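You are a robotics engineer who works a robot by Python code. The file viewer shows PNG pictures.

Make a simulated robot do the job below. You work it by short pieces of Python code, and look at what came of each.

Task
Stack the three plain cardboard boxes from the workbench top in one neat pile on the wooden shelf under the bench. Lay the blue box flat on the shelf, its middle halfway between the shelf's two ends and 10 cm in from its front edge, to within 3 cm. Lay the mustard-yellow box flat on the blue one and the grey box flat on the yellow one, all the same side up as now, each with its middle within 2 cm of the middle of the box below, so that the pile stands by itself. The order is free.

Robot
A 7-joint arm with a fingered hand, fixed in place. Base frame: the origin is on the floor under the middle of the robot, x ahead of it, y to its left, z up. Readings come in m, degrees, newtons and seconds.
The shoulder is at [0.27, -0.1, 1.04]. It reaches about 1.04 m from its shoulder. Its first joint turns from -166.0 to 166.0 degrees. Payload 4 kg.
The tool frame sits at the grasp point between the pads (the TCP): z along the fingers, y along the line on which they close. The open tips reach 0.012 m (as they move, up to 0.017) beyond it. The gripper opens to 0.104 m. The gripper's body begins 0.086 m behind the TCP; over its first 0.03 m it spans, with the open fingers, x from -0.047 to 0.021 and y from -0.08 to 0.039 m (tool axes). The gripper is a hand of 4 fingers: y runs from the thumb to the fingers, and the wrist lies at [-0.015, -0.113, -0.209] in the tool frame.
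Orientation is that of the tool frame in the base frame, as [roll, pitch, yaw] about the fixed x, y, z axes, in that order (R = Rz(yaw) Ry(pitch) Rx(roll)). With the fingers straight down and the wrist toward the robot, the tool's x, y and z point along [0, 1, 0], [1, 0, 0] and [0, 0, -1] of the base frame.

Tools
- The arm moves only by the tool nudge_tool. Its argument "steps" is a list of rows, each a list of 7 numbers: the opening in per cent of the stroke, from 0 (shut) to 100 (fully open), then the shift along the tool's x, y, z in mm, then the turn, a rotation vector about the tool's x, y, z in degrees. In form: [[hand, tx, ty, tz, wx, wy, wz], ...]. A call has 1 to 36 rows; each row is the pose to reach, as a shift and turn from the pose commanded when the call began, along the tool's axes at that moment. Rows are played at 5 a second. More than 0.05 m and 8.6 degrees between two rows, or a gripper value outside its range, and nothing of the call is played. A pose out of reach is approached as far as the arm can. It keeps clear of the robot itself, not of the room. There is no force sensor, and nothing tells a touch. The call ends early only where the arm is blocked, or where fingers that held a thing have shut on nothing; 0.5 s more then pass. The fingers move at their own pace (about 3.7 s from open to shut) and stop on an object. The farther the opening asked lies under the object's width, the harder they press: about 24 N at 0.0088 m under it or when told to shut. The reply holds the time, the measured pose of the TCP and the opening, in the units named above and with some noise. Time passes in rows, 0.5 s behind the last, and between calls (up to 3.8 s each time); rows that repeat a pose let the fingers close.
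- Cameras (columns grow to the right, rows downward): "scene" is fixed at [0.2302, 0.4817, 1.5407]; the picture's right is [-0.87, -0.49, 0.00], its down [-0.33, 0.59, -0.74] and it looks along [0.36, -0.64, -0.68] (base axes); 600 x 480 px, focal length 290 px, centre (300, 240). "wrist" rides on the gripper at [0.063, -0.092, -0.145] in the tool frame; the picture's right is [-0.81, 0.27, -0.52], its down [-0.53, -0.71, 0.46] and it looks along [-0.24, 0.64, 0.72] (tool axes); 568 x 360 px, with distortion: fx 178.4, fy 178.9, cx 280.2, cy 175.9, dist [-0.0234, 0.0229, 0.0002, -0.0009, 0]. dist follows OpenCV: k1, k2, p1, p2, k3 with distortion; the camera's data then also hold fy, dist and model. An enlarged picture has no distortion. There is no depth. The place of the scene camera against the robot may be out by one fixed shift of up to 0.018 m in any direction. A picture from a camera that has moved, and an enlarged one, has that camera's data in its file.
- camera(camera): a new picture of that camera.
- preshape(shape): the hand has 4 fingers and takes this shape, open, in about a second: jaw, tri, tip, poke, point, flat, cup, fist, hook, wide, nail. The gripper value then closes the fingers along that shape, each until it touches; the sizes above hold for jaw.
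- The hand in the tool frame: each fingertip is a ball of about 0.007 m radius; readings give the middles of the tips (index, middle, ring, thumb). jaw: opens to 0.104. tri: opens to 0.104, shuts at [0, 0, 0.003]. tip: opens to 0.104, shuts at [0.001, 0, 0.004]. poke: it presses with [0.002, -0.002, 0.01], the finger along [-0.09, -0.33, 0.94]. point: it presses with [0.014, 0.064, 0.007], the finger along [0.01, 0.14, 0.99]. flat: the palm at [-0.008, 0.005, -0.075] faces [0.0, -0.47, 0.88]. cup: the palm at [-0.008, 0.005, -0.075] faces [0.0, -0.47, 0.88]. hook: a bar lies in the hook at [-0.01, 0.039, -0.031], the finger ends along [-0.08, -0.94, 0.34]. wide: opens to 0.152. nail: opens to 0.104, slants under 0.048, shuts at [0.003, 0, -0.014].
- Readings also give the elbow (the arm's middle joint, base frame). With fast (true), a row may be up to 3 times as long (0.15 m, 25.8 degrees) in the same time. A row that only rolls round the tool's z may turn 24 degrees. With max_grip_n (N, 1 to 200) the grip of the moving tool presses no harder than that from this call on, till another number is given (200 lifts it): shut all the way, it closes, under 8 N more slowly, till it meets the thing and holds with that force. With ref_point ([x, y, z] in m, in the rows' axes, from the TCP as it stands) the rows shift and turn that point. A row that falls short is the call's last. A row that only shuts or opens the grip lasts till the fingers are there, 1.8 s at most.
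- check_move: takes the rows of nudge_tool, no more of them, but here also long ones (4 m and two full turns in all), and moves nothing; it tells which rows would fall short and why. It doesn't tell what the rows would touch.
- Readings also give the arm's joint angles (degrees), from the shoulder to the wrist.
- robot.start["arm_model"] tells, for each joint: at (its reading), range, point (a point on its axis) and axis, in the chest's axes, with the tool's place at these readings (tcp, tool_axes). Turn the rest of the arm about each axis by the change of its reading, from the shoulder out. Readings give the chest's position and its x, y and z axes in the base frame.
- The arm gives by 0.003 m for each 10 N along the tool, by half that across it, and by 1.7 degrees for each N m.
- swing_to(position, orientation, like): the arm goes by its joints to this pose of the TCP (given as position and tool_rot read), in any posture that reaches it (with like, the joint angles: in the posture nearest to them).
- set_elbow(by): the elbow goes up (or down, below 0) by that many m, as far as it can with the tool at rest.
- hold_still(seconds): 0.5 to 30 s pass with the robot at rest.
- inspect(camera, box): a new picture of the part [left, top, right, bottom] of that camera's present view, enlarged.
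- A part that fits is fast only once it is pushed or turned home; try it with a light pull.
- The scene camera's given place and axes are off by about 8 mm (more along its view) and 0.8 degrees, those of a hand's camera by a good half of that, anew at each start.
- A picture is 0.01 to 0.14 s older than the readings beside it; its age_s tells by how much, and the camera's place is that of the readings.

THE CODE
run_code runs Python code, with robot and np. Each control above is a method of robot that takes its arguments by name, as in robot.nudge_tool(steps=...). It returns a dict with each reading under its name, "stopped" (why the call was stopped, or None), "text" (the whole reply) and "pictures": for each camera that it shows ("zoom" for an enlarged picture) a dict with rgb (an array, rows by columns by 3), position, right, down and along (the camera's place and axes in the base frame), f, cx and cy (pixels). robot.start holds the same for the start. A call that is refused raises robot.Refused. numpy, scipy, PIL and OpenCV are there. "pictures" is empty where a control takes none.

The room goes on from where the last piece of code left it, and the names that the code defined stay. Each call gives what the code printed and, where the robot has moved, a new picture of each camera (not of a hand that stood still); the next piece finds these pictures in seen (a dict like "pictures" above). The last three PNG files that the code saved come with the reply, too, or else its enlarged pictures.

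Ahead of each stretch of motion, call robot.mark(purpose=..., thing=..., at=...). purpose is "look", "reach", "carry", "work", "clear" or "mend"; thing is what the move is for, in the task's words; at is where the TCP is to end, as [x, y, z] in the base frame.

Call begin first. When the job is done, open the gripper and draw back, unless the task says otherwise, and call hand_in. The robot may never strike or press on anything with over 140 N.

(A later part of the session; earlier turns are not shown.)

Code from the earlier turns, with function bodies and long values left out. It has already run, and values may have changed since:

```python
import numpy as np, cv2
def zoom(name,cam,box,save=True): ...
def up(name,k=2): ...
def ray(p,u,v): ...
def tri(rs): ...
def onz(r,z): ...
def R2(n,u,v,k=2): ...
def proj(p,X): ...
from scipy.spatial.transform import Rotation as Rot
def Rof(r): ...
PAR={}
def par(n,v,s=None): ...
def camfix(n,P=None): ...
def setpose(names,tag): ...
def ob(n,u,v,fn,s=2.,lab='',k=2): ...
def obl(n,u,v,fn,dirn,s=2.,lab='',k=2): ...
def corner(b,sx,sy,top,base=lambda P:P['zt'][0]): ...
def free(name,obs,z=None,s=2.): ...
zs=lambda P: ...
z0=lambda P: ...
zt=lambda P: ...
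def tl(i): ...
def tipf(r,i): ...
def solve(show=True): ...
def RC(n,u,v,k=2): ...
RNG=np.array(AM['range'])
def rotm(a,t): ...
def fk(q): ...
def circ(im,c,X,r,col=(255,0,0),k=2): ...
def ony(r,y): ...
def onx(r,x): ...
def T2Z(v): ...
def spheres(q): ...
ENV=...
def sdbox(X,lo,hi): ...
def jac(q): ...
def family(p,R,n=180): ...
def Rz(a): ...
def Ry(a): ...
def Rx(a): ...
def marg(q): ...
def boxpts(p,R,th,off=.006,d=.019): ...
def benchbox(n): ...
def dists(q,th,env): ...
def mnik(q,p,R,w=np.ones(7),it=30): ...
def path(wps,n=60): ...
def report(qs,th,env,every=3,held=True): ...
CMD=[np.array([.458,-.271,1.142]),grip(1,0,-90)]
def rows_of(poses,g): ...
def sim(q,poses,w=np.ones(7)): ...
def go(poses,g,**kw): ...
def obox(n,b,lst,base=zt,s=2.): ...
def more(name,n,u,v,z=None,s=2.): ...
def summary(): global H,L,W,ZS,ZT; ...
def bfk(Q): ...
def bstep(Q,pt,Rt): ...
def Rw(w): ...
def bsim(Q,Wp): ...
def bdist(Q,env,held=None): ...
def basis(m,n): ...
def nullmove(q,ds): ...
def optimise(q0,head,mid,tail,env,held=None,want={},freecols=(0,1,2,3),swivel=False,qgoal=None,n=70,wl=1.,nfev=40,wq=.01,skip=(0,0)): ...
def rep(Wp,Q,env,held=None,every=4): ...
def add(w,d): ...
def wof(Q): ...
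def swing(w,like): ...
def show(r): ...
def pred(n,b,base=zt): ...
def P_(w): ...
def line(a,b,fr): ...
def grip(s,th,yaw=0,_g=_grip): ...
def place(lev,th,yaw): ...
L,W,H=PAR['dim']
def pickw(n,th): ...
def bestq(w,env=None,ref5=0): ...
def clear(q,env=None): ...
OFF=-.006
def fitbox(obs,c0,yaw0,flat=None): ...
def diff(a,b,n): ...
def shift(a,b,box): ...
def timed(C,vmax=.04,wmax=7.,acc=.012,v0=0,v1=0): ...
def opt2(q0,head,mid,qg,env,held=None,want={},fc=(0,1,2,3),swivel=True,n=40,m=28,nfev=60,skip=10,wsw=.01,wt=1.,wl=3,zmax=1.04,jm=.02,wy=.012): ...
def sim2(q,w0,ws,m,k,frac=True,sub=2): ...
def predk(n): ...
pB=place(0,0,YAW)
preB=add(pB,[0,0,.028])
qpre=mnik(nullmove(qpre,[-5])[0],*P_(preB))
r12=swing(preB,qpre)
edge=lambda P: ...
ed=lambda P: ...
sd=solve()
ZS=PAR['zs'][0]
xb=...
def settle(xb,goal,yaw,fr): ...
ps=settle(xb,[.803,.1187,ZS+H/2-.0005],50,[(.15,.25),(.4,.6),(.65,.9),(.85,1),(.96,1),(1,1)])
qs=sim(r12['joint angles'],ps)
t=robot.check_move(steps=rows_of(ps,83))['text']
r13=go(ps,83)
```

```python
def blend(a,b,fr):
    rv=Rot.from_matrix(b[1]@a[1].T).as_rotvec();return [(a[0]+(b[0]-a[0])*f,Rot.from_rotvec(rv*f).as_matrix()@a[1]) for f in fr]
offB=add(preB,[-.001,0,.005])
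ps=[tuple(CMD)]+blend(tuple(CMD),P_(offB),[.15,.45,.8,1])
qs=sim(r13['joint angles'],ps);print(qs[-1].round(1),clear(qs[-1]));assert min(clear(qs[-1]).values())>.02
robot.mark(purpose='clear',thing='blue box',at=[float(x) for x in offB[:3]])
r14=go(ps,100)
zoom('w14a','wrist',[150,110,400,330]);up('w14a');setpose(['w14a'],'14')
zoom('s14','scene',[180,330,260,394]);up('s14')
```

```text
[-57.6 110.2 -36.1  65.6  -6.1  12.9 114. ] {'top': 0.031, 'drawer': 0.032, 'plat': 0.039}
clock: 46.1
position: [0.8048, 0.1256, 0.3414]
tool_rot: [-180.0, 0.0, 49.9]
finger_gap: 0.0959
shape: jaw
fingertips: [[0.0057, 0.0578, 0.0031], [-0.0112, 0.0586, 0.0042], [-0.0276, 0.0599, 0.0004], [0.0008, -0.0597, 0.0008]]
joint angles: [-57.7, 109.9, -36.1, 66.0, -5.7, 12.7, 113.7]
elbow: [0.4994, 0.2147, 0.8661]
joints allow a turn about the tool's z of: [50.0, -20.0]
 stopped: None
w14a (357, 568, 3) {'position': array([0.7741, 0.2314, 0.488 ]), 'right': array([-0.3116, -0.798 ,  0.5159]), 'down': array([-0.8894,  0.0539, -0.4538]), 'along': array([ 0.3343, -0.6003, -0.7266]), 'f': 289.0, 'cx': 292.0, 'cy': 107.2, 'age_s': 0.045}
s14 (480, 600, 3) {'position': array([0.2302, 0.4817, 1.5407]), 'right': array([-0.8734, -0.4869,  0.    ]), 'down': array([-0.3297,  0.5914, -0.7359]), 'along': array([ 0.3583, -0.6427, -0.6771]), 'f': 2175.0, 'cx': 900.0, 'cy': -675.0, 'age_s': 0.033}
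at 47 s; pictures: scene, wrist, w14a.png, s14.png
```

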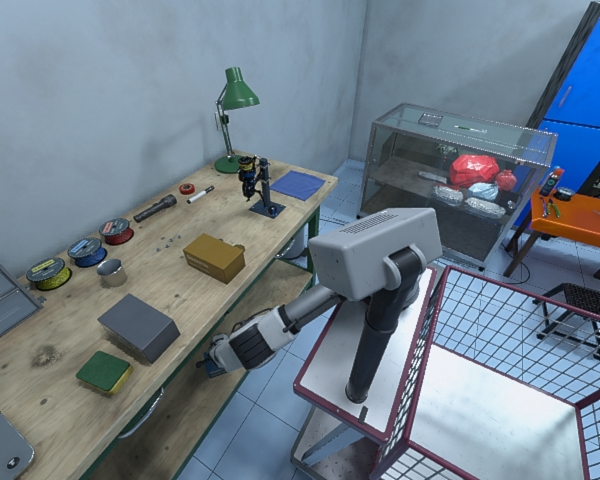

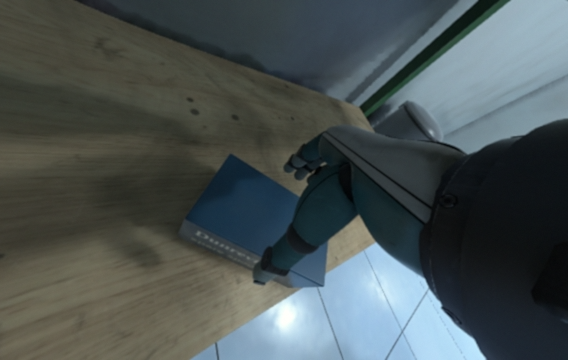

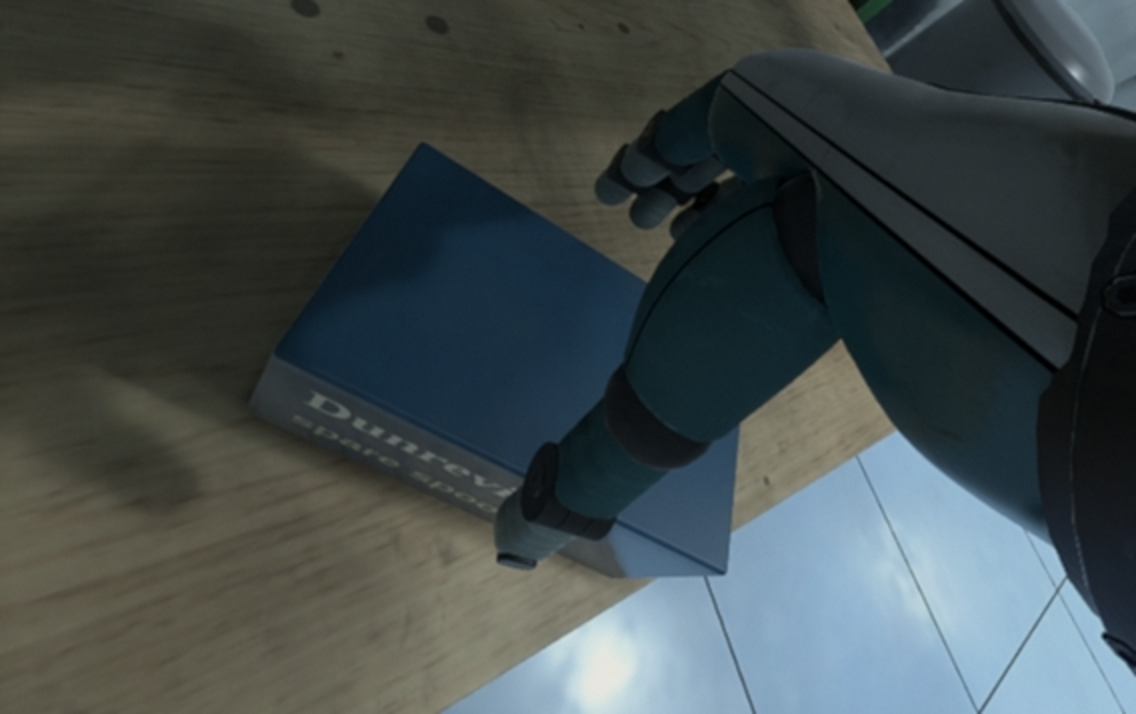

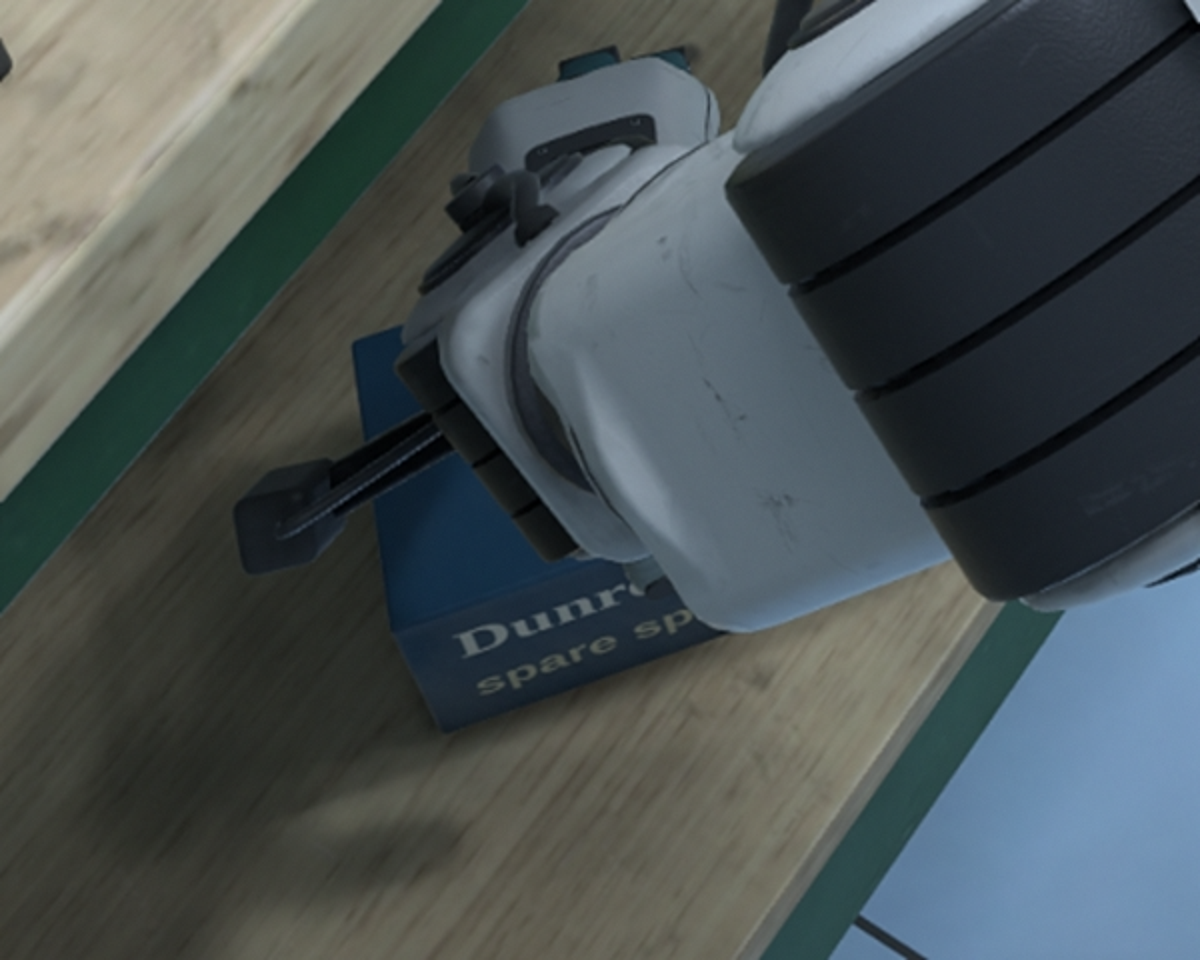

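```python
par('B3',[.803,.119,.87])
obox('w14a','B3',[(1,-1,1,422,141),(1,1,1,273,352),(1,1,0,248,406),(-1,1,1,727,575),(-1,1,0,614,578)],zs)
obox('s14','B3',[(1,-1,1,352,342),(1,1,1,390,632),(1,1,0,441,733)],zs)
sd=solve();ZS=PAR['zs'][0];ZT=PAR['zt'][0];print(PAR['B3'],np.degrees(PAR['B3'][2]),ZS,PAR['e_14'],PAR['Y2'])
TGT=PAR['B3'][:2].copy();YAW=float(np.degrees(PAR['B3'][2]))
def pile(n): return ([-L/2,-W/2,ZS],[L/2,W/2,ZS+n*H],np.r_[TGT,0],YAW)
MM=(RNG[:,1]-RNG[:,0])*.1;KD=[.1]
def bsim(Q,Wp):
    Rt=Rw(Wp);out=[Q]
    for i in range(1,Wp.shape[1]):
        g=-np.maximum(Q-(RNG[:,1]-MM),0)+np.maximum(RNG[:,0]+MM-Q,0)
        if g.any():
            p,R,P,A,_,_=bfk(Q);J=np.concatenate([np.cross(A,p[:,None]-P),A],2).transpose(0,2,1);Jt=J.transpose(0,2,1)
            Q=Q+KD[0]*(g-(Jt@np.linalg.solve(J@Jt+1e-9*np.eye(6),J@g[...,None]))[...,0])
        Q=bstep(Q,Wp[:,i,:3],Rt[:,i]);out.append(Q)
    return np.stack(out,1)
DEP=.010;th=22
gY=pickw('Y2',th);pY=place(1,th,YAW);pY[:3]+=Rz(YAW)@[0,.002,.002];preY=add(pY,[0,0,.018])
qm=bestq(add(pY,[0,0,.012]));qpreY=mnik(qm,*P_(preY));print(qpreY,clear(qpreY),clear(mnik(qm,*P_(pY))))
envY=dict(ENV,G=benchbox('G'),pile=pile(1));held=(th,OFF,DEP-.003)
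F=np.array([q for q in family(*P_(gY),72) if 0<q[1]<50]);print(F.round(0))
```

```text
cost 43.187905192071256 202
  res w2a B-1-11 [278. 627.] [-2.0146 -0.2659]
[0.8021 0.1185 0.87  ] 49.84938144123394 0.24769504319251437 [ 0.0001 -0.0003 -0.0007  0.0008 -0.0006 -0.0003] [ 0.7606  0.0575 -0.0091]
[-61.1073 105.0484 -33.9736  85.7281  29.2306 -19.6039  91.5996] {'top': 0.042, 'drawer': 0.043, 'plat': 0.049} {'top': 0.05, 'drawer': 0.055, 'plat': 0.036}
[[-54.  32. -25. 116. -41.  47. 162.]
 [-54.  32. -25. 116. 139. -47. -18.]
 [-47.  31. -16. 116. -46.  50. 166.]
 [-47.  31. -16. 116. 134. -50. -14.]
 [-39.  30.  -6. 116. -51.  53. 170.]
 [-39.  30.  -6. 116. 129. -53. -10.]
 [-31.  30.   3. 116. 125. -57.  -7.]
 [-23.  30.  13. 116. 121. -61.  -4.]
 [-16.  32.  23. 116. 118. -65.  -2.]
 [ -9.  34.  31. 116. 115. -69.   1.]
 [ -3.  36.  39. 116. 112. -73.   2.]
 [  2.  39.  46. 116. 109. -77.   4.]
 [  6.  42.  52. 116. 106. -81.   5.]
 [  9.  45.  57. 116. 104. -85.   7.]
 [ 12.  48.  62. 116. 102. -90.   8.]
 [-80.  49. -64. 116.   1.  37. 124.]
 [-78.  46. -59. 116.  -7.  38. 132.]
 [-74.  43. -54. 116. -15.  38. 139.]
 [-71.  39. -48. 116. -22.  40. 145.]
 [-71.  39. -48. 116. 158. -40. -35.]
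 [-66.  37. -41. 116. -29.  42. 151.]
 [-66.  37. -41. 116. 151. -42. -29.]
 [-60.  34. -34. 116. -36.  44. 157.]
 [-60.  34. -34. 116. 144. -44. -23.]]
at 47 s; pictures: none, as the robot has not moved
```

```python
JM=np.array([10,2,10,8,22,12,22]);RES=[]
for q0,ya,yy in [([-39,30,-6,116,129,-53,-10],-20,.08),([-23,30,13,116,121,-61,-4],-25,.15)]:
    C,Wp,Q=opt2(mnik(q0,*P_(gY)),[gY,add(gY,[0,0,.02]),add(gY,[-.004,0,.045])],[[.66,.06,.97,-3,th],[.54,yy,.97,ya*.8,th],[.51,yy,.87,ya,th],[.52,yy,.74,ya,th],[.54,yy-.02,.62,0,th],[.57,yy-.04,.53,15,th]],qpreY,envY,held,dict(G=.04,pile=.02),swivel=True,skip=8,n=48,m=20,zmax=1.02,jm=.03)
    rep(wof(Q),Q,envY,held,4);RES.append((C,Wp,Q))
```

```text
cost 0.1718 length 1.01
max tilt 2.7518520672904088
0 [0.767 0.057 0.909] [-1. 22. -0.] [-35.  30.  -1. 116. 127. -55.  -8.] [0.47 0.04 1.39] arm 0.095 top | hand -0.003 top
4 [0.761 0.058 0.935] [-1. 22.  0.] [-35.  27.  -1. 116. 128. -57. -11.] [0.46 0.03 1.4 ] arm 0.114 head | hand 0.023 top
8 [0.729 0.063 0.955] [-0. 22. -0.] [-37.  22.   0. 120. 130. -60. -10.] [0.43 0.02 1.42] arm 0.107 head | hand 0.043 top
12 [0.658 0.075 0.971] [-0. 22. -0.] [-41.  16.   3. 127. 133. -63.  -6.] [0.39 0.01 1.44] arm 0.103 head | hand 0.059 top
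16 [0.582 0.087 0.969] [-1. 22. -0.] [-47.  13.   7. 133. 138. -65.   2.] [ 0.36 -0.    1.45] arm 0.092 head | hand 0.057 top
20 [0.534 0.096 0.938] [-3. 22. -0.] [-51.  15.  10. 137. 141. -64.  11.] [0.36 0.02 1.44] arm 0.064 head | hand 0.044 top
24 [0.514 0.095 0.884] [-5. 22. -0.] [-53.  23.  11. 139. 140. -58.  21.] [0.38 0.07 1.42] arm 0.055 head | hand 0.053 top
28 [0.517 0.084 0.817] [-9. 22. -0.] [-54.  33.   8. 139. 135. -51.  31.] [0.42 0.12 1.37] arm 0.064 head | hand 0.048 top
32 [0.529 0.064 0.748] [-12.  22.  -0.] [-54.  45.   3. 138. 128. -43.  39.] [0.46 0.16 1.31] arm 0.063 plat | hand 0.061 top
36 [0.541 0.04  0.683] [-13.  22.  -0.] [-55.  55.  -2. 136. 120. -34.  46.] [0.48 0.2  1.25] arm 0.053 plat | hand 0.080 drawer
40 [0.547 0.019 0.622] [-11.  22.  -0.] [-59.  66.  -8. 133. 110. -26.  56.] [0.48 0.24 1.18] arm 0.054 plat | hand 0.095 drawer
44 [0.549 0.008 0.566] [-6. 22.  0.] [-65.  76. -13. 129.  99. -19.  68.] [0.46 0.28 1.1 ] arm 0.056 plat | hand 0.137 drawer
48 [0.574 0.015 0.521] [ 2. 22.  0.] [-67.  84. -16. 124.  84. -18.  79.] [0.44 0.29 1.05] arm 0.054 mast | hand 0.163 pile
52 [0.633 0.039 0.488] [11. 23.  2.] [-66.  88. -20. 116.  72. -18.  81.] [0.45 0.28 1.02] arm 0.060 mast | hand 0.116 pile
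56 [0.689 0.062 0.459] [20. 24.  2.] [-65.  93. -24. 108.  61. -19.  84.] [0.46 0.27 0.98] arm 0.050 drawer | hand 0.083 pile
60 [0.739 0.084 0.435] [30. 24.  2.] [-63.  97. -27. 100.  49. -19.  87.] [0.47 0.26 0.95] arm 0.056 drawer | hand 0.057 pile
64 [0.78  0.107 0.411] [41. 23.  1.] [-62. 102. -31.  92.  38. -19.  90.] [0.48 0.25 0.92] arm 0.047 top | hand 0.033 pile
67 [0.804 0.124 0.394] [50. 22.  0.] [-61. 105. -34.  86.  29. -20.  92.] [0.48 0.24 0.9 ] arm 0.042 top | hand 0.017 pile
min arm {'top': 0.042, 'drawer': 0.043, 'plat': 0.049, 'mast': 0.052, 'head': 0.055} hand {'top': -0.003, 'drawer': 0.038, 'plat': 0.052, 'pile': 0.017}
cost 0.1718 length 1.01
max tilt 2.7519326306933554
0 [0.767 0.057 0.909] [-1. 22. -0.] [-35.  30.  -1. 116. 127. -55.  -8.] [0.47 0.04 1.39] arm 0.095 top | hand -0.003 top
4 [0.761 0.058 0.935] [-1. 22.  0.] [-35.  27.  -1. 116. 128. -57. -11.] [0.46 0.03 1.4 ] arm 0.114 head | hand 0.023 top
8 [0.729 0.063 0.955] [-0. 22. -0.] [-37.  22.   0. 120. 130. -60. -10.] [0.43 0.02 1.42] arm 0.107 head | hand 0.043 top
12 [0.658 0.075 0.971] [-0. 22. -0.] [-41.  16.   3. 127. 133. -63.  -6.] [0.39 0.01 1.44] arm 0.103 head | hand 0.059 top
16 [0.582 0.087 0.969] [-1. 22. -0.] [-47.  13.   7. 133. 138. -65.   2.] [ 0.36 -0.    1.45] arm 0.092 head | hand 0.057 top
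20 [0.534 0.096 0.938] [-3. 22. -0.] [-51.  15.  10. 137. 141. -64.  11.] [0.36 0.02 1.44] arm 0.064 head | hand 0.044 top
24 [0.514 0.095 0.884] [-5. 22. -0.] [-53.  23.  11. 139. 140. -58.  21.] [0.38 0.07 1.42] arm 0.055 head | hand 0.053 top
28 [0.517 0.084 0.817] [-9. 22. -0.] [-54.  33.   8. 139. 135. -51.  31.] [0.42 0.12 1.37] arm 0.064 head | hand 0.048 top
32 [0.529 0.064 0.748] [-12.  22.  -0.] [-54.  45.   3. 138. 128. -43.  39.] [0.46 0.16 1.31] arm 0.063 plat | hand 0.061 top
36 [0.541 0.04  0.683] [-13.  22.  -0.] [-55.  55.  -2. 136. 120. -34.  46.] [0.48 0.2  1.25] arm 0.053 plat | hand 0.080 drawer
40 [0.547 0.019 0.622] [-11.  22.  -0.] [-59.  66.  -8. 133. 110. -26.  56.] [0.48 0.24 1.18] arm 0.054 plat | hand 0.095 drawer
44 [0.549 0.008 0.566] [-6. 22.  0.] [-65.  76. -13. 129.  99. -19.  68.] [0.46 0.28 1.1 ] arm 0.056 plat | hand 0.137 drawer
48 [0.574 0.015 0.521] [ 2. 22.  0.] [-67.  84. -16. 124.  84. -18.  79.] [0.44 0.29 1.05] arm 0.054 mast | hand 0.163 pile
52 [0.633 0.039 0.488] [11. 23.  2.] [-66.  88. -20. 116.  72. -18.  81.] [0.45 0.28 1.02] arm 0.060 mast | hand 0.116 pile
56 [0.689 0.062 0.459] [20. 24.  2.] [-65.  93. -24. 108.  61. -19.  84.] [0.46 0.27 0.98] arm 0.050 drawer | hand 0.083 pile
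60 [0.739 0.084 0.435] [30. 24.  2.] [-63.  97. -27. 100.  49. -19.  87.] [0.47 0.26 0.95] arm 0.056 drawer | hand 0.057 pile
64 [0.78  0.107 0.411] [41. 23.  1.] [-62. 102. -31.  92.  38. -19.  90.] [0.48 0.25 0.92] arm 0.047 top | hand 0.033 pile
67 [0.804 0.124 0.394] [50. 22.  0.] [-61. 105. -34.  86.  29. -20.  92.] [0.48 0.24 0.9 ] arm 0.042 top | hand 0.017 pile
min arm {'top': 0.042, 'drawer': 0.043, 'plat': 0.049, 'mast': 0.052, 'head': 0.055} hand {'top': -0.003, 'drawer': 0.038, 'plat': 0.052, 'pile': 0.017}
at 47 s; pictures: none, as the robot has not moved
```

```python
CY,WY,QY=RES[0]
pgY=add(gY,[-.018,0,.045]);qpgY=mnik(QY[0],*P_(pgY));qn=mnik(r14['joint angles'],*P_(offB))
envR=dict(envY,Y=benchbox('Y2'))
KD[0]=-.07
C,Wp,Q=opt2(qpgY,[pgY,add(pgY,[-.02,0,.015])],[[.65,.065,.98,0,th],[.54,.09,.97,-2,th],[.51,.1,.87,-6,th],[.53,.07,.74,-12,th],[.545,.03,.62,-10,th],[.55,.01,.52,5,th]],qn,envR,None,dict(G=.04,Y=.025,pile=.02),swivel=False,skip=2,n=44,m=24,zmax=1.0,jm=.03)
rep(wof(Q),Q,envR,None,3);KD[0]=.1
CR=C[::-1].copy();wlow=CR[0];qlow=mnik(Q[43],*P_(wlow));rr=timed(CR,.045,7.,.014);print(len(rr))
qs=sim2(qlow,wlow,rr,34.4,.075);rep(rr,qs,envR,None,100);print(qpgY)
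print(bdist(Q[-8:],envR)[1].min(1))
```

```text
cost 0.2488 length 0.973
0 [0.749 0.057 0.954] [-1. 22.  0.] [-35.  24.  -0. 118. 130. -59. -12.] [0.44 0.02 1.41] arm 0.072 Y | hand 0.021 Y
3 [0.72  0.057 0.961] [-1. 22. -0.] [-37.  21.   0. 121. 130. -60. -10.] [0.42 0.01 1.42] arm 0.080 Y | hand 0.027 Y
6 [0.682 0.057 0.953] [-1. 22. -0.] [-39.  19.   1. 127. 131. -60.  -5.] [0.41 0.01 1.43] arm 0.085 Y | hand 0.027 Y
9 [0.644 0.058 0.933] [-2. 22. -0.] [-42.  19.   2. 131. 131. -58.   1.] [0.4  0.02 1.43] arm 0.084 Y | hand 0.030 Y
12 [0.613 0.06  0.906] [-3. 22. -0.] [-44.  21.   3. 135. 131. -56.   8.] [0.4  0.03 1.42] arm 0.088 Y | hand 0.051 top
15 [0.589 0.061 0.871] [-5. 22. -0.] [-47.  25.   4. 137. 130. -54.  16.] [0.42 0.06 1.41] arm 0.084 head | hand 0.045 top
18 [0.571 0.059 0.832] [-7. 22. -0.] [-49.  31.   3. 139. 129. -50.  23.] [0.43 0.09 1.38] arm 0.081 head | hand 0.057 top
21 [0.558 0.052 0.79 ] [-9. 22. -0.] [-51.  38.   2. 139. 126. -45.  31.] [0.45 0.13 1.35] arm 0.080 head | hand 0.070 top
24 [0.549 0.04  0.747] [-11.  22.  -0.] [-52.  45.  -0. 139. 123. -40.  39.] [0.47 0.16 1.31] arm 0.074 top | hand 0.088 top
27 [0.543 0.022 0.707] [-13.  22.  -0.] [-53.  52.  -3. 139. 119. -35.  46.] [0.49 0.19 1.27] arm 0.057 top | hand 0.100 top
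30 [0.537 0.001 0.669] [-15.  22.  -0.] [-55.  59.  -6. 138. 114. -29.  53.] [0.49 0.21 1.23] arm 0.055 top | hand 0.121 top
33 [ 0.532 -0.022  0.633] [-18.  22.  -0.] [-56.  65. -10. 137. 109. -23.  61.] [0.5  0.23 1.18] arm 0.055 plat | hand 0.136 col
36 [ 0.524 -0.041  0.599] [-20.  22.  -0.] [-59.  72. -13. 135. 104. -17.  69.] [0.49 0.25 1.13] arm 0.054 plat | hand 0.127 col
39 [ 0.516 -0.053  0.566] [-21.  22.  -0.] [-62.  79. -15. 133.  99. -12.  77.] [0.48 0.27 1.08] arm 0.058 plat | hand 0.119 col
42 [ 0.513 -0.054  0.531] [-18.  22.  -0.] [-67.  85. -17. 130.  92.  -7.  86.] [0.45 0.29 1.04] arm 0.052 plat | hand 0.117 col
45 [ 0.541 -0.028  0.491] [-12.  19.   2.] [-67.  89. -19. 123.  80.  -6.  92.] [0.44 0.29 1.01] arm 0.052 plat | hand 0.148 col
48 [0.58  0.004 0.453] [-5. 16.  5.] [-66.  92. -21. 115.  68.  -3.  95.] [0.45 0.28 0.99] arm 0.060 mast | hand 0.186 pile
51 [0.618 0.032 0.423] [ 2. 13.  7.] [-65.  95. -24. 107.  57.  -1.  98.] [0.46 0.27 0.97] arm 0.066 mast | hand 0.143 pile
54 [0.655 0.055 0.398] [10. 10.  8.] [-63.  98. -26. 100.  45.   2. 101.] [0.47 0.26 0.95] arm 0.064 plat | hand 0.109 pile
57 [0.69  0.075 0.378] [19.  8.  8.] [-62. 101. -28.  92.  33.   4. 104.] [0.48 0.25 0.93] arm 0.051 top | hand 0.065 pile
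60 [0.725 0.091 0.362] [28.  6.  6.] [-61. 103. -31.  84.  22.   7. 107.] [0.49 0.24 0.91] arm 0.042 top | hand 0.030 pile
63 [0.759 0.106 0.35 ] [37.  3.  4.] [-59. 106. -33.  76.  10.   9. 110.] [0.49 0.23 0.89] arm 0.034 top | hand 0.020 pile
66 [0.792 0.12  0.343] [47.  1.  1.] [-58. 109. -35.  68.  -2.  12. 113.] [0.5  0.22 0.87] arm 0.031 top | hand 0.016 pile
67 [0.803 0.125 0.341] [50. -0.  0.] [-58. 110. -36.  66.  -6.  13. 114.] [0.5  0.21 0.86] arm 0.032 top | hand 0.017 pile
min arm {'top': 0.031, 'drawer': 0.032, 'plat': 0.038, 'mast': 0.05} hand {'top': 0.044, 'pile': 0.016, 'Y': 0.021}
17
0 [ 0.513 -0.053  0.525] [-17.  22.] [-68.  86. -17. 129.  90.  -7.  88.] [0.44 0.29 1.03] arm 0.046 plat | hand 0.117 col
16 [0.749 0.057 0.954] [-1. 22.] [-35.  24.  -0. 118. 130. -59. -12.] [0.44 0.02 1.41] arm 0.072 Y | hand 0.021 Y
min arm {'top': 0.054, 'plat': 0.046, 'mast': 0.051} hand {'top': 0.044, 'Y': 0.021}
[-35.3991  23.7879  -0.4144 117.6685 129.5309 -59.0458 -12.0024]
[0.0301 0.0256 0.0224 0.0197 0.0175 0.0159 0.0155 0.0167]
at 47 s; pictures: none, as the robot has not moved
```

```python
CR=np.array([CY[-1],CY[-2],CY[-3],[.535,.085,.87,-6,th],[.6,.07,.955,-2,th],[.68,.058,.975,gY[3],th],add(pgY,[-.02,0,.015]),pgY])
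wlow=CR[0];qlow=mnik(QY[47],*P_(wlow));rr=timed(CR,.045,7.,.014);print(len(rr))
Qs=qn+(qlow-qn)*np.linspace(0,1,31)[:,None];rep(wof(Qs),Qs,envR,None,5)
qs=sim2(qlow,wlow,rr,34.4,.075);rep(rr,qs,envR,None,2)
Da,Dh=bdist(Qs,envR);assert Da.min()>.027 and Dh.min()>.013 and bdist(qs,envR)[0].min()>.04
robot.mark(purpose='reach',thing='mustard-yellow box',at=[float(x) for x in gY[:3]])
r15=swing(wlow,qlow)
qs=sim2(mnik(r15['joint angles'],*P_(wlow)),wlow,rr,34.4,.075);rep(rr,qs,envR,None,100)
```

```text
17
0 [0.803 0.125 0.341] [50. -0.  0.] [-58. 110. -36.  66.  -6.  13. 114.] [0.5  0.21 0.86] arm 0.032 top | hand 0.017 pile
5 [0.765 0.123 0.354] [40.  4.  5.] [-59. 106. -33.  76.  10.   8. 108.] [0.49 0.23 0.89] arm 0.031 top | hand 0.022 pile
10 [0.728 0.12  0.374] [31.  9.  9.] [-61. 101. -29.  86.  25.   3. 102.] [0.49 0.25 0.92] arm 0.038 top | hand 0.039 pile
15 [0.691 0.108 0.4  ] [22. 12. 10.] [-63.  96. -26.  96.  40.  -2.  96.] [0.48 0.26 0.96] arm 0.056 top | hand 0.068 pile
20 [0.651 0.086 0.434] [14. 16.  9.] [-64.  92. -22. 106.  56.  -7.  90.] [0.47 0.27 0.99] arm 0.061 drawer | hand 0.121 pile
25 [0.607 0.053 0.477] [ 7. 19.  6.] [-66.  87. -19. 116.  71. -13.  84.] [0.45 0.28 1.02] arm 0.060 mast | hand 0.169 drawer
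30 [0.559 0.009 0.53 ] [-0. 22.  0.] [-68.  83. -15. 126.  86. -18.  78.] [0.44 0.29 1.06] arm 0.052 mast | hand 0.170 col
min arm {'top': 0.03, 'drawer': 0.031, 'plat': 0.038, 'mast': 0.052} hand {'pile': 0.016}
0 [0.556 0.008 0.534] [-1. 22.] [-68.  82. -15. 126.  88. -17.  77.] [0.44 0.29 1.06] arm 0.053 mast | hand 0.168 col
2 [0.548 0.01  0.585] [-8. 22.] [-63.  73. -12. 131. 103. -21.  64.] [0.47 0.27 1.13] arm 0.056 plat | hand 0.155 drawer
4 [0.547 0.029 0.67 ] [-10.  22.] [-58.  58.  -6. 136. 115. -30.  49.] [0.48 0.22 1.23] arm 0.053 plat | hand 0.117 top
6 [0.544 0.051 0.754] [-9. 22.] [-55.  43.  -1. 139. 124. -40.  37.] [0.46 0.16 1.32] arm 0.063 head | hand 0.093 top
8 [0.548 0.07  0.84 ] [-7. 22.] [-52.  30.   4. 139. 133. -51.  24.] [0.42 0.09 1.39] arm 0.070 head | hand 0.080 top
10 [0.578 0.075 0.92 ] [-4. 22.] [-49.  18.   5. 136. 136. -60.   9.] [0.38 0.03 1.43] arm 0.088 head | hand 0.083 top
12 [0.65  0.063 0.966] [-1. 22.] [-42.  16.   2. 129. 133. -62.  -4.] [0.38 0.   1.44] arm 0.103 head | hand 0.046 Y
14 [0.725 0.058 0.966] [-1. 22.] [-38.  21.  -1. 120. 131. -60. -12.] [0.42 0.01 1.42] arm 0.085 Y | hand 0.031 Y
16 [0.749 0.057 0.954] [-1. 22.] [-37.  24.  -2. 118. 130. -59. -12.] [0.44 0.02 1.41] arm 0.072 Y | hand 0.021 Y
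min arm {'top': 0.055, 'plat': 0.053, 'mast': 0.053, 'head': 0.057} hand {'Y': 0.021}
clock: 49.3
position: [0.559, 0.0089, 0.5308]
tool_rot: [180.0, -21.7, -0.5]
finger_gap: 0.0959
shape: jaw
fingertips: [[0.0057, 0.0578, 0.0031], [-0.0112, 0.0586, 0.0042], [-0.0276, 0.0599, 0.0004], [0.0008, -0.0597, 0.0008]]
joint angles: [-66.5, 82.0, -14.5, 125.9, 86.3, -18.9, 77.3]
elbow: [0.4496, 0.2839, 1.0588]
 stopped: None
like [-67.8  82.6 -15.4 125.6  86.4 -17.7  78. ] cmd [0.5586 0.0093 0.5297]
0 [0.556 0.008 0.534] [-1. 22.] [-66.  82. -14. 126.  88. -19.  76.] [0.45 0.29 1.06] arm 0.056 plat | hand 0.168 col
16 [0.749 0.057 0.954] [-1. 22.] [-36.  24.  -1. 118. 130. -59. -12.] [0.44 0.02 1.41] arm 0.072 Y | hand 0.021 Y
min arm {'top': 0.055, 'plat': 0.053, 'mast': 0.058, 'head': 0.06} hand {'Y': 0.021}
at 49 s; pictures: scene, wrist
```

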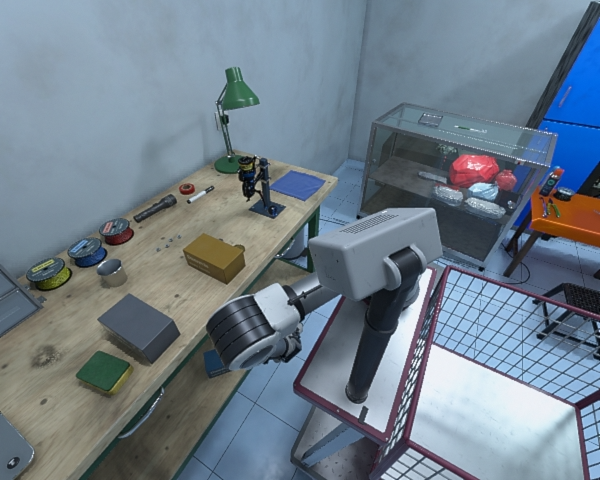

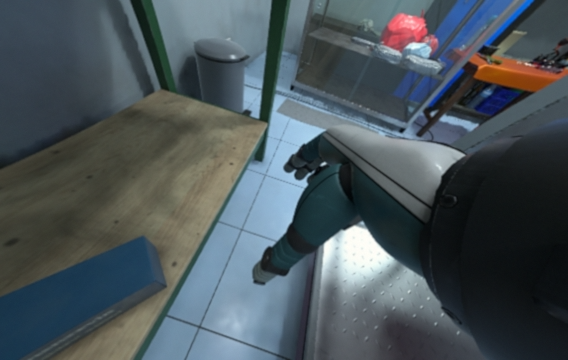

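```python
ps=[P_(w) for w in rr]
t=robot.check_move(steps=rows_of(ps,100))['text'];assert t.startswith('every'),t
r16=go(ps,100)
zoom('w16a','wrist',[150,110,400,350]);up('w16a');setpose(['w16a'],'16')
zoom('s16','scene',[180,320,280,400]);up('s16')
pred('w16a','Y2');pred('s16','B3',zs)
```

```text
clock: 55.7
position: [0.747, 0.0601, 0.9545]
tool_rot: [180.0, -21.9, -0.6]
finger_gap: 0.0959
shape: jaw
fingertips: [[0.0057, 0.0578, 0.0031], [-0.0112, 0.0586, 0.0042], [-0.0276, 0.0599, 0.0004], [0.0008, -0.0597, 0.0008]]
joint angles: [-36.8, 23.5, -1.5, 117.9, 130.1, -59.0, -12.0]
elbow: [0.4359, 0.0233, 1.4122]
joints allow a turn about the tool's z of: [220.0, -310.0]
 stopped: None
w16a (357, 568, 3) {'position': array([0.7518, 0.1516, 1.1113]), 'right': array([-0.9479, -0.266 ,  0.1753]), 'down': array([-0.3159,  0.7158, -0.6227]), 'along': array([ 0.0401, -0.6456, -0.7626]), 'f': 265.7, 'cx': 291.3, 'cy': 98.6, 'age_s': 0.029}
s16 (480, 600, 3) {'position': array([0.2302, 0.4817, 1.5407]), 'right': array([-0.8734, -0.4869,  0.    ]), 'down': array([-0.3297,  0.5914, -0.7359]), 'along': array([ 0.3583, -0.6427, -0.6771]), 'f': 1740.0, 'cx': 720.0, 'cy': -480.0, 'age_s': 0.031}
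Y2 -1 -1 [(0, array([692., 356.])), (1, array([744., 294.]))]
Y2 -1 1 [(0, array([666., 545.])), (1, array([728., 517.]))]
Y2 1 -1 [(0, array([415., 262.])), (1, array([407., 181.]))]
Y2 1 1 [(0, array([320., 422.])), (1, array([282., 360.]))]
B3 -1 -1 [(0, array([739., 340.])), (1, array([715., 250.]))]
B3 -1 1 [(0, array([790., 553.])), (1, array([767., 468.]))]
B3 1 -1 [(0, array([321., 480.])), (1, array([281., 393.]))]
B3 1 1 [(0, array([353., 708.])), (1, array([312., 625.]))]
at 56 s; pictures: scene, wrist, w16a.png, s16.png
```

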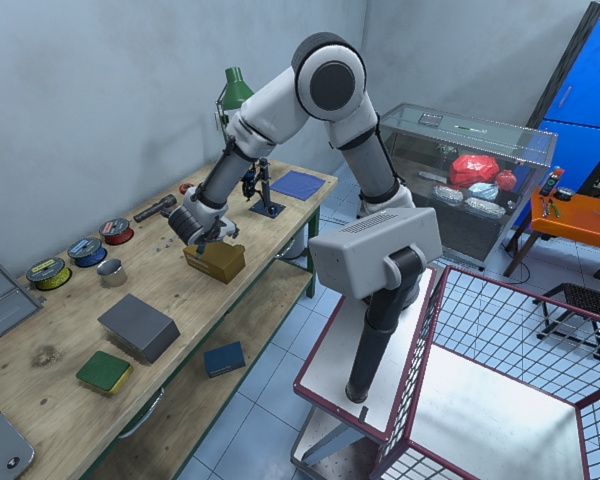

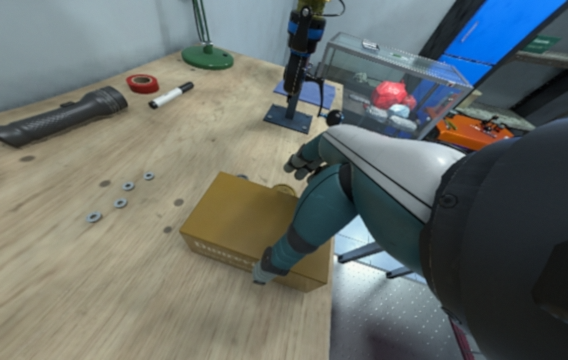

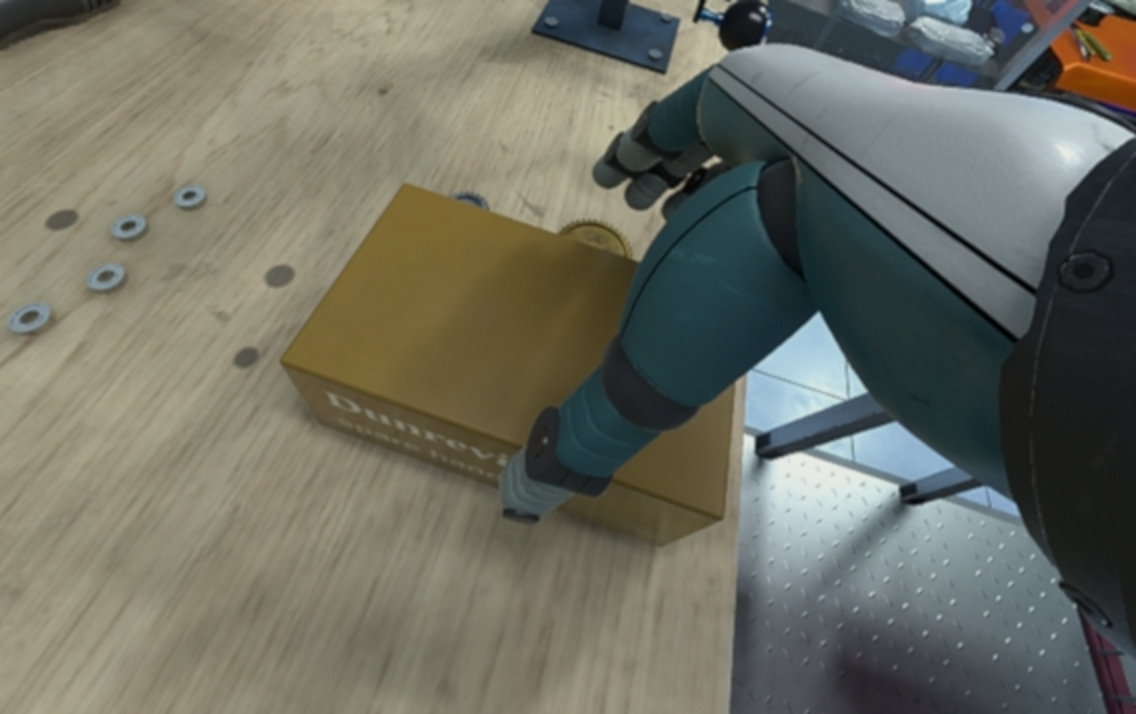

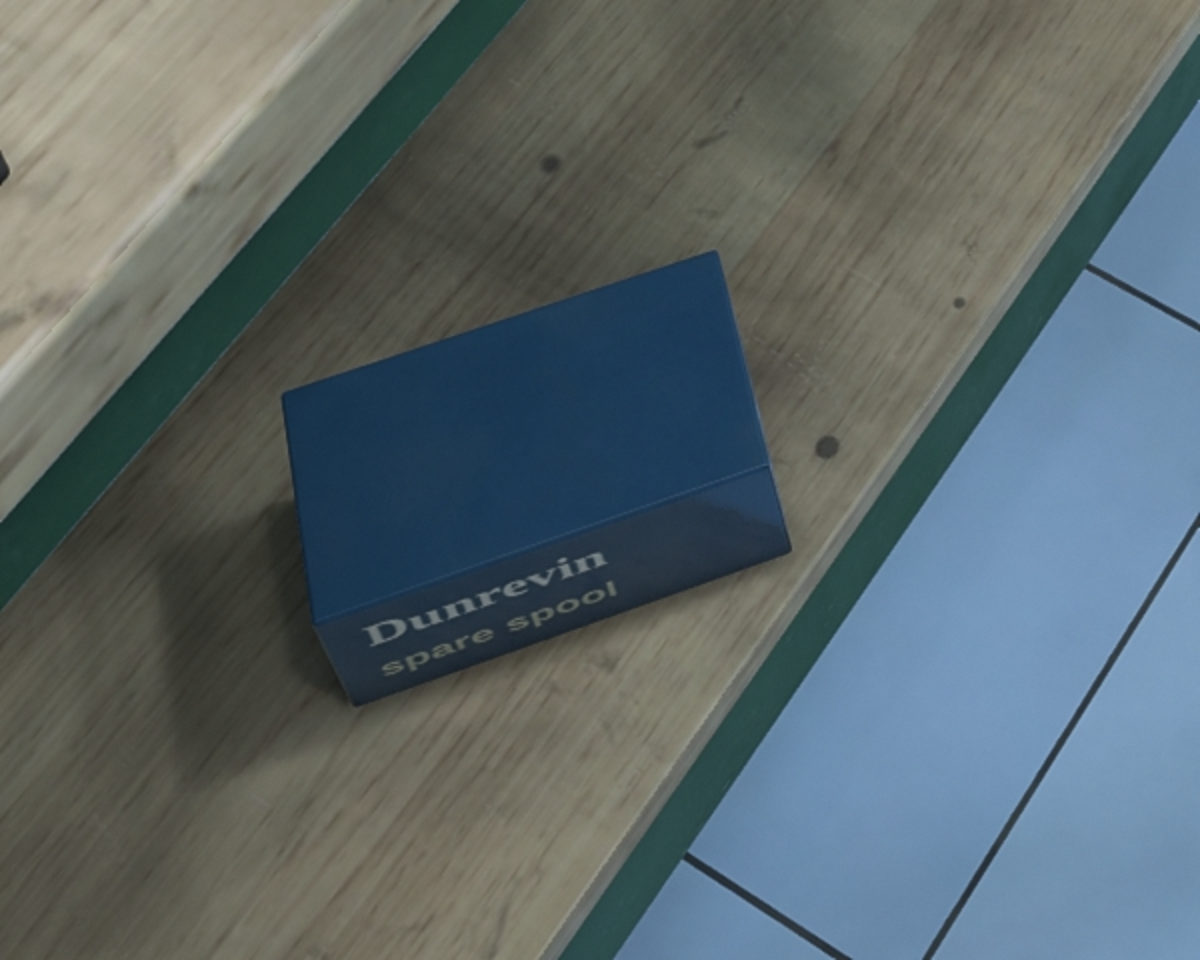

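```python
obox('w16a','Y2',[(-1,1,0,661,546),(-1,1,1,724,518),(1,-1,1,404,183),(1,1,0,318,423),(1,1,1,280,361)])
for nm,u,v in [('bear1',189,195),('bear2',127,226),('bear3',105,276)]: more(nm,'w16a',u,v)
obox('s16','B3',[(-1,-1,1,717,250),(-1,1,0,792,551),(-1,1,1,769,466),(1,-1,1,282,393),(1,1,0,354,707),(1,1,1,313,624)],zs)
sd=solve();ZS=PAR['zs'][0];ZT=PAR['zt'][0];print(PAR['Y2'],PAR['B3'],PAR['e_16'],ZS,fk(r16['joint angles'])[0])
gY=pickw('Y2',th);gY[1]-=.0003;print(gY)
r17=go(line(pgY,gY,[.25,.55,.8,.95,1,1,1]),[100,100,100,100,100,100,88])
zoom('w17a','wrist',[150,110,400,330]);up('w17a')
zoom('s17','scene',[160,205,270,293]);up('s17')
```

```text
cost 46.27164000058028 216
  res w2a B-1-11 [278. 627.] [-2.0301 -0.2915]
[ 0.7608  0.0575 -0.0095] [0.8021 0.1182 0.8712] [-0.0004 -0.0002  0.0005 -0.0007  0.0007 -0.0005] 0.2478242912654794 [0.7452 0.0599 0.9558]
[ 0.7668  0.0572  0.9092 -0.5447 22.    ]
clock: 60.6
position: [0.7658, 0.0569, 0.9105]
tool_rot: [179.8, -21.9, -0.6]
finger_gap: 0.0907
shape: jaw
fingertips: [[0.006, 0.0522, 0.0039], [-0.0107, 0.0525, 0.0044], [-0.0273, 0.0507, -0.0001], [0.0007, -0.0508, 0.0042]]
joint angles: [-35.9, 29.5, -2.3, 116.7, 127.3, -55.1, -8.5]
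elbow: [0.4671, 0.042, 1.3874]
joints allow a turn about the tool's z of: [220.0, -320.0]
 stopped: None
w17a (357, 568, 3) {'position': array([0.7703, 0.1479, 1.0684]), 'right': array([-0.9483, -0.2637,  0.1767]), 'down': array([-0.3152,  0.7157, -0.6232]), 'along': array([ 0.0379, -0.6467, -0.7619]), 'f': 289.0, 'cx': 292.0, 'cy': 107.2, 'age_s': 0.038}
s17 (480, 600, 3) {'position': array([0.2302, 0.4817, 1.5407]), 'right': array([-0.8734, -0.4869,  0.    ]), 'down': array([-0.3297,  0.5914, -0.7359]), 'along': array([ 0.3583, -0.6427, -0.6771]), 'f': 1581.8, 'cx': 763.6, 'cy': 190.9, 'age_s': 0.022}
at 61 s; pictures: scene, wrist, w17a.png, s17.png
```

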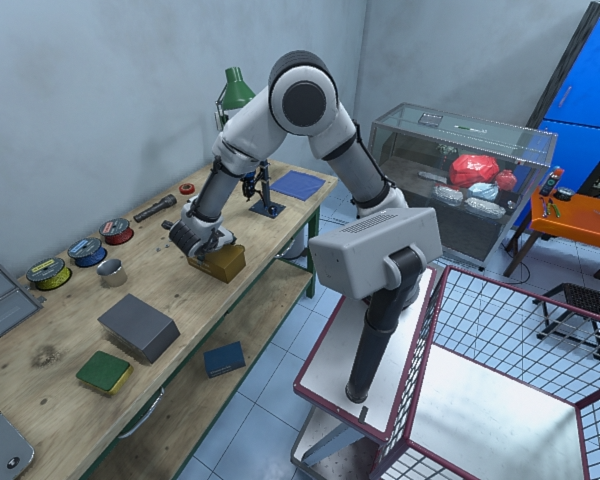

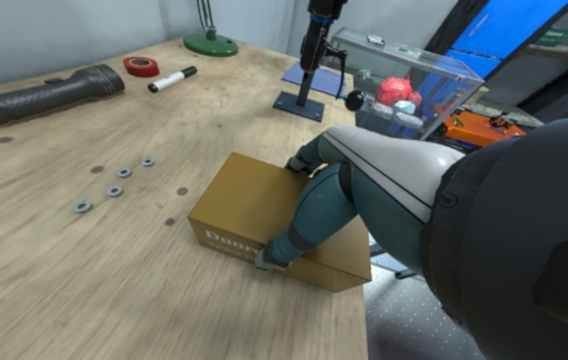

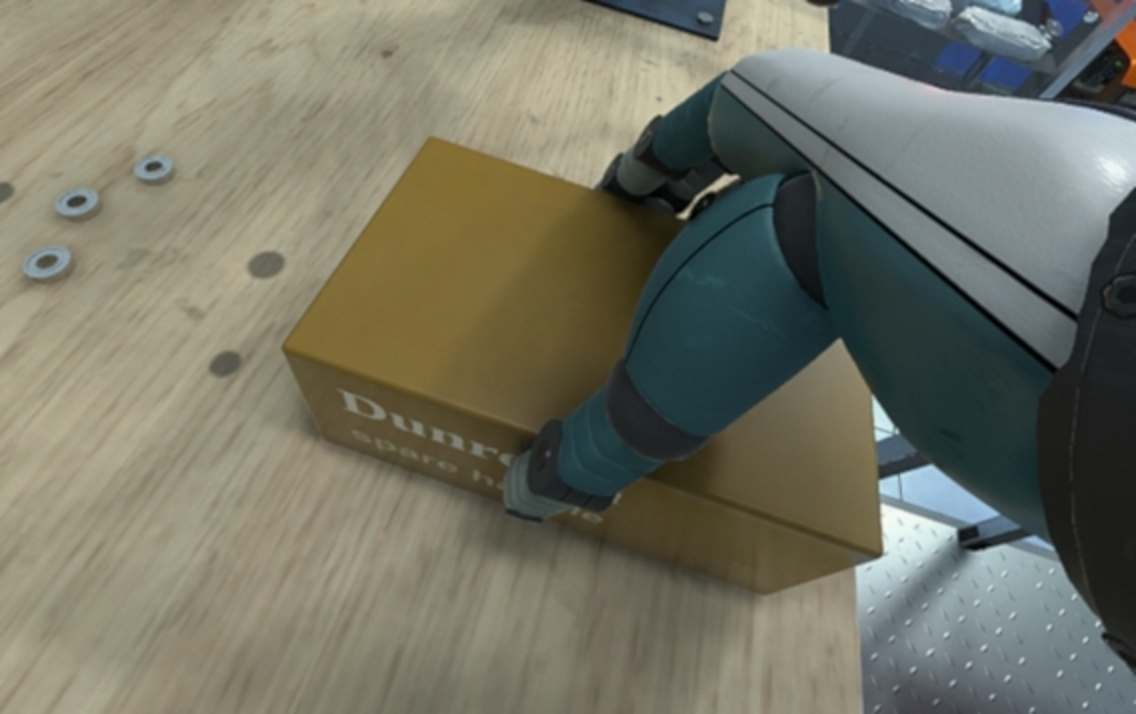

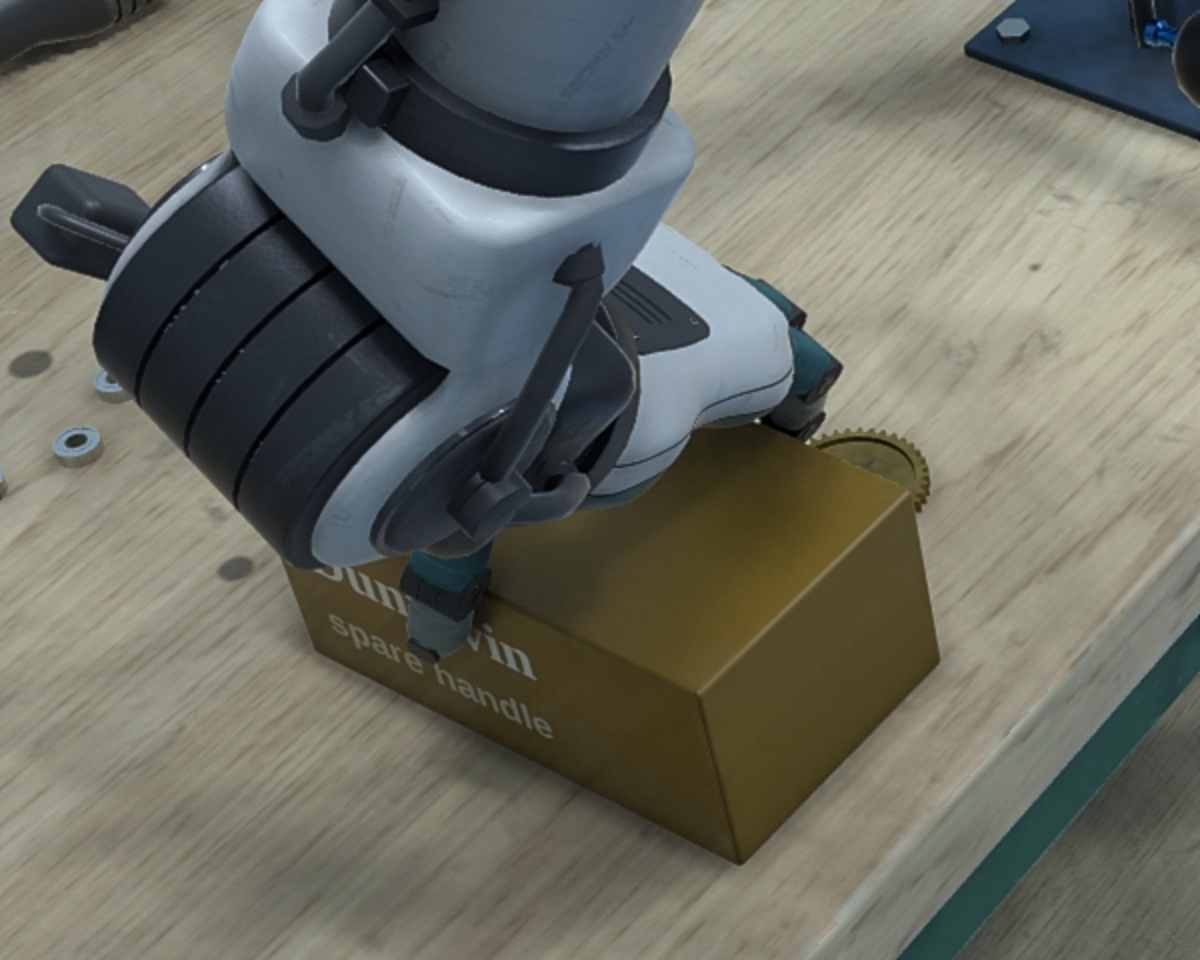

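```python
r18=go([tuple(CMD)],[83])
zoom('w18a','wrist',[150,110,400,330]);up('w18a')
s1=shift('w17a','w18a',[300,370,480,480]);print(s1)
tp=np.array(r18['fingertips'])
if np.abs(s1).max()<12 and tp[0,1]-tp[3,1]>.096:
    robot.mark(purpose='carry',thing='mustard-yellow box',at=[float(x) for x in pY[:3]])
    upY=add(gY,[-.004,0,.025])
    r19=go(line(gY,upY,[.12,.35,.7,1]),83)
    zoom('w19a','wrist',[150,110,400,330]);up('w19a')
    zoom('s19','scene',[160,205,270,293]);up('s19')
```

```text
clock: 61.3
position: [0.7657, 0.0572, 0.9105]
tool_rot: [179.8, -21.9, -0.6]
finger_gap: 0.0886
shape: jaw
fingertips: [[0.0066, 0.0502, 0.0032], [-0.0108, 0.0512, 0.0041], [-0.0273, 0.0507, 0.001], [-0.0001, -0.0492, 0.0041]]
joint angles: [-35.9, 29.5, -2.3, 116.7, 127.3, -55.1, -8.6]
elbow: [0.4671, 0.042, 1.3874]
joints allow a turn about the tool's z of: [220.0, -320.0]
 stopped: None
w18a (357, 568, 3) {'position': array([0.7703, 0.1482, 1.0684]), 'right': array([-0.948 , -0.2643,  0.1772]), 'down': array([-0.316 ,  0.7157, -0.6227]), 'along': array([ 0.0377, -0.6464, -0.7621]), 'f': 289.0, 'cx': 292.0, 'cy': 107.2, 'age_s': 0.039}
[-0.8   1.31]
clock: 62.6
position: [0.7621, 0.0581, 0.9323]
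tool_rot: [180.0, -21.9, -0.6]
finger_gap: 0.0867
shape: jaw
fingertips: [[0.0066, 0.0502, 0.0032], [-0.0108, 0.0512, 0.0041], [-0.028, 0.0493, 0.0011], [0.0001, -0.0504, 0.0026]]
joint angles: [-35.6, 26.6, -1.6, 116.6, 128.7, -57.2, -10.9]
elbow: [0.4552, 0.0301, 1.4002]
joints allow a turn about the tool's z of: [220.0, -310.0]
 stopped: None
w19a (357, 568, 3) {'position': array([0.7657, 0.1489, 1.0934]), 'right': array([-0.9481, -0.265 ,  0.1758]), 'down': array([-0.3156,  0.7171, -0.6214]), 'along': array([ 0.0385, -0.6446, -0.7635]), 'f': 289.0, 'cx': 292.0, 'cy': 107.2, 'age_s': 0.041}
s19 (480, 600, 3) {'position': array([0.2302, 0.4817, 1.5407]), 'right': array([-0.8734, -0.4869,  0.    ]), 'down': array([-0.3297,  0.5914, -0.7359]), 'along': array([ 0.3583, -0.6427, -0.6771]), 'f': 1581.8, 'cx': 763.6, 'cy': 190.9, 'age_s': 0.025}
at 63 s; pictures: scene, wrist, w18a.png, w19a.png, s19.png
```

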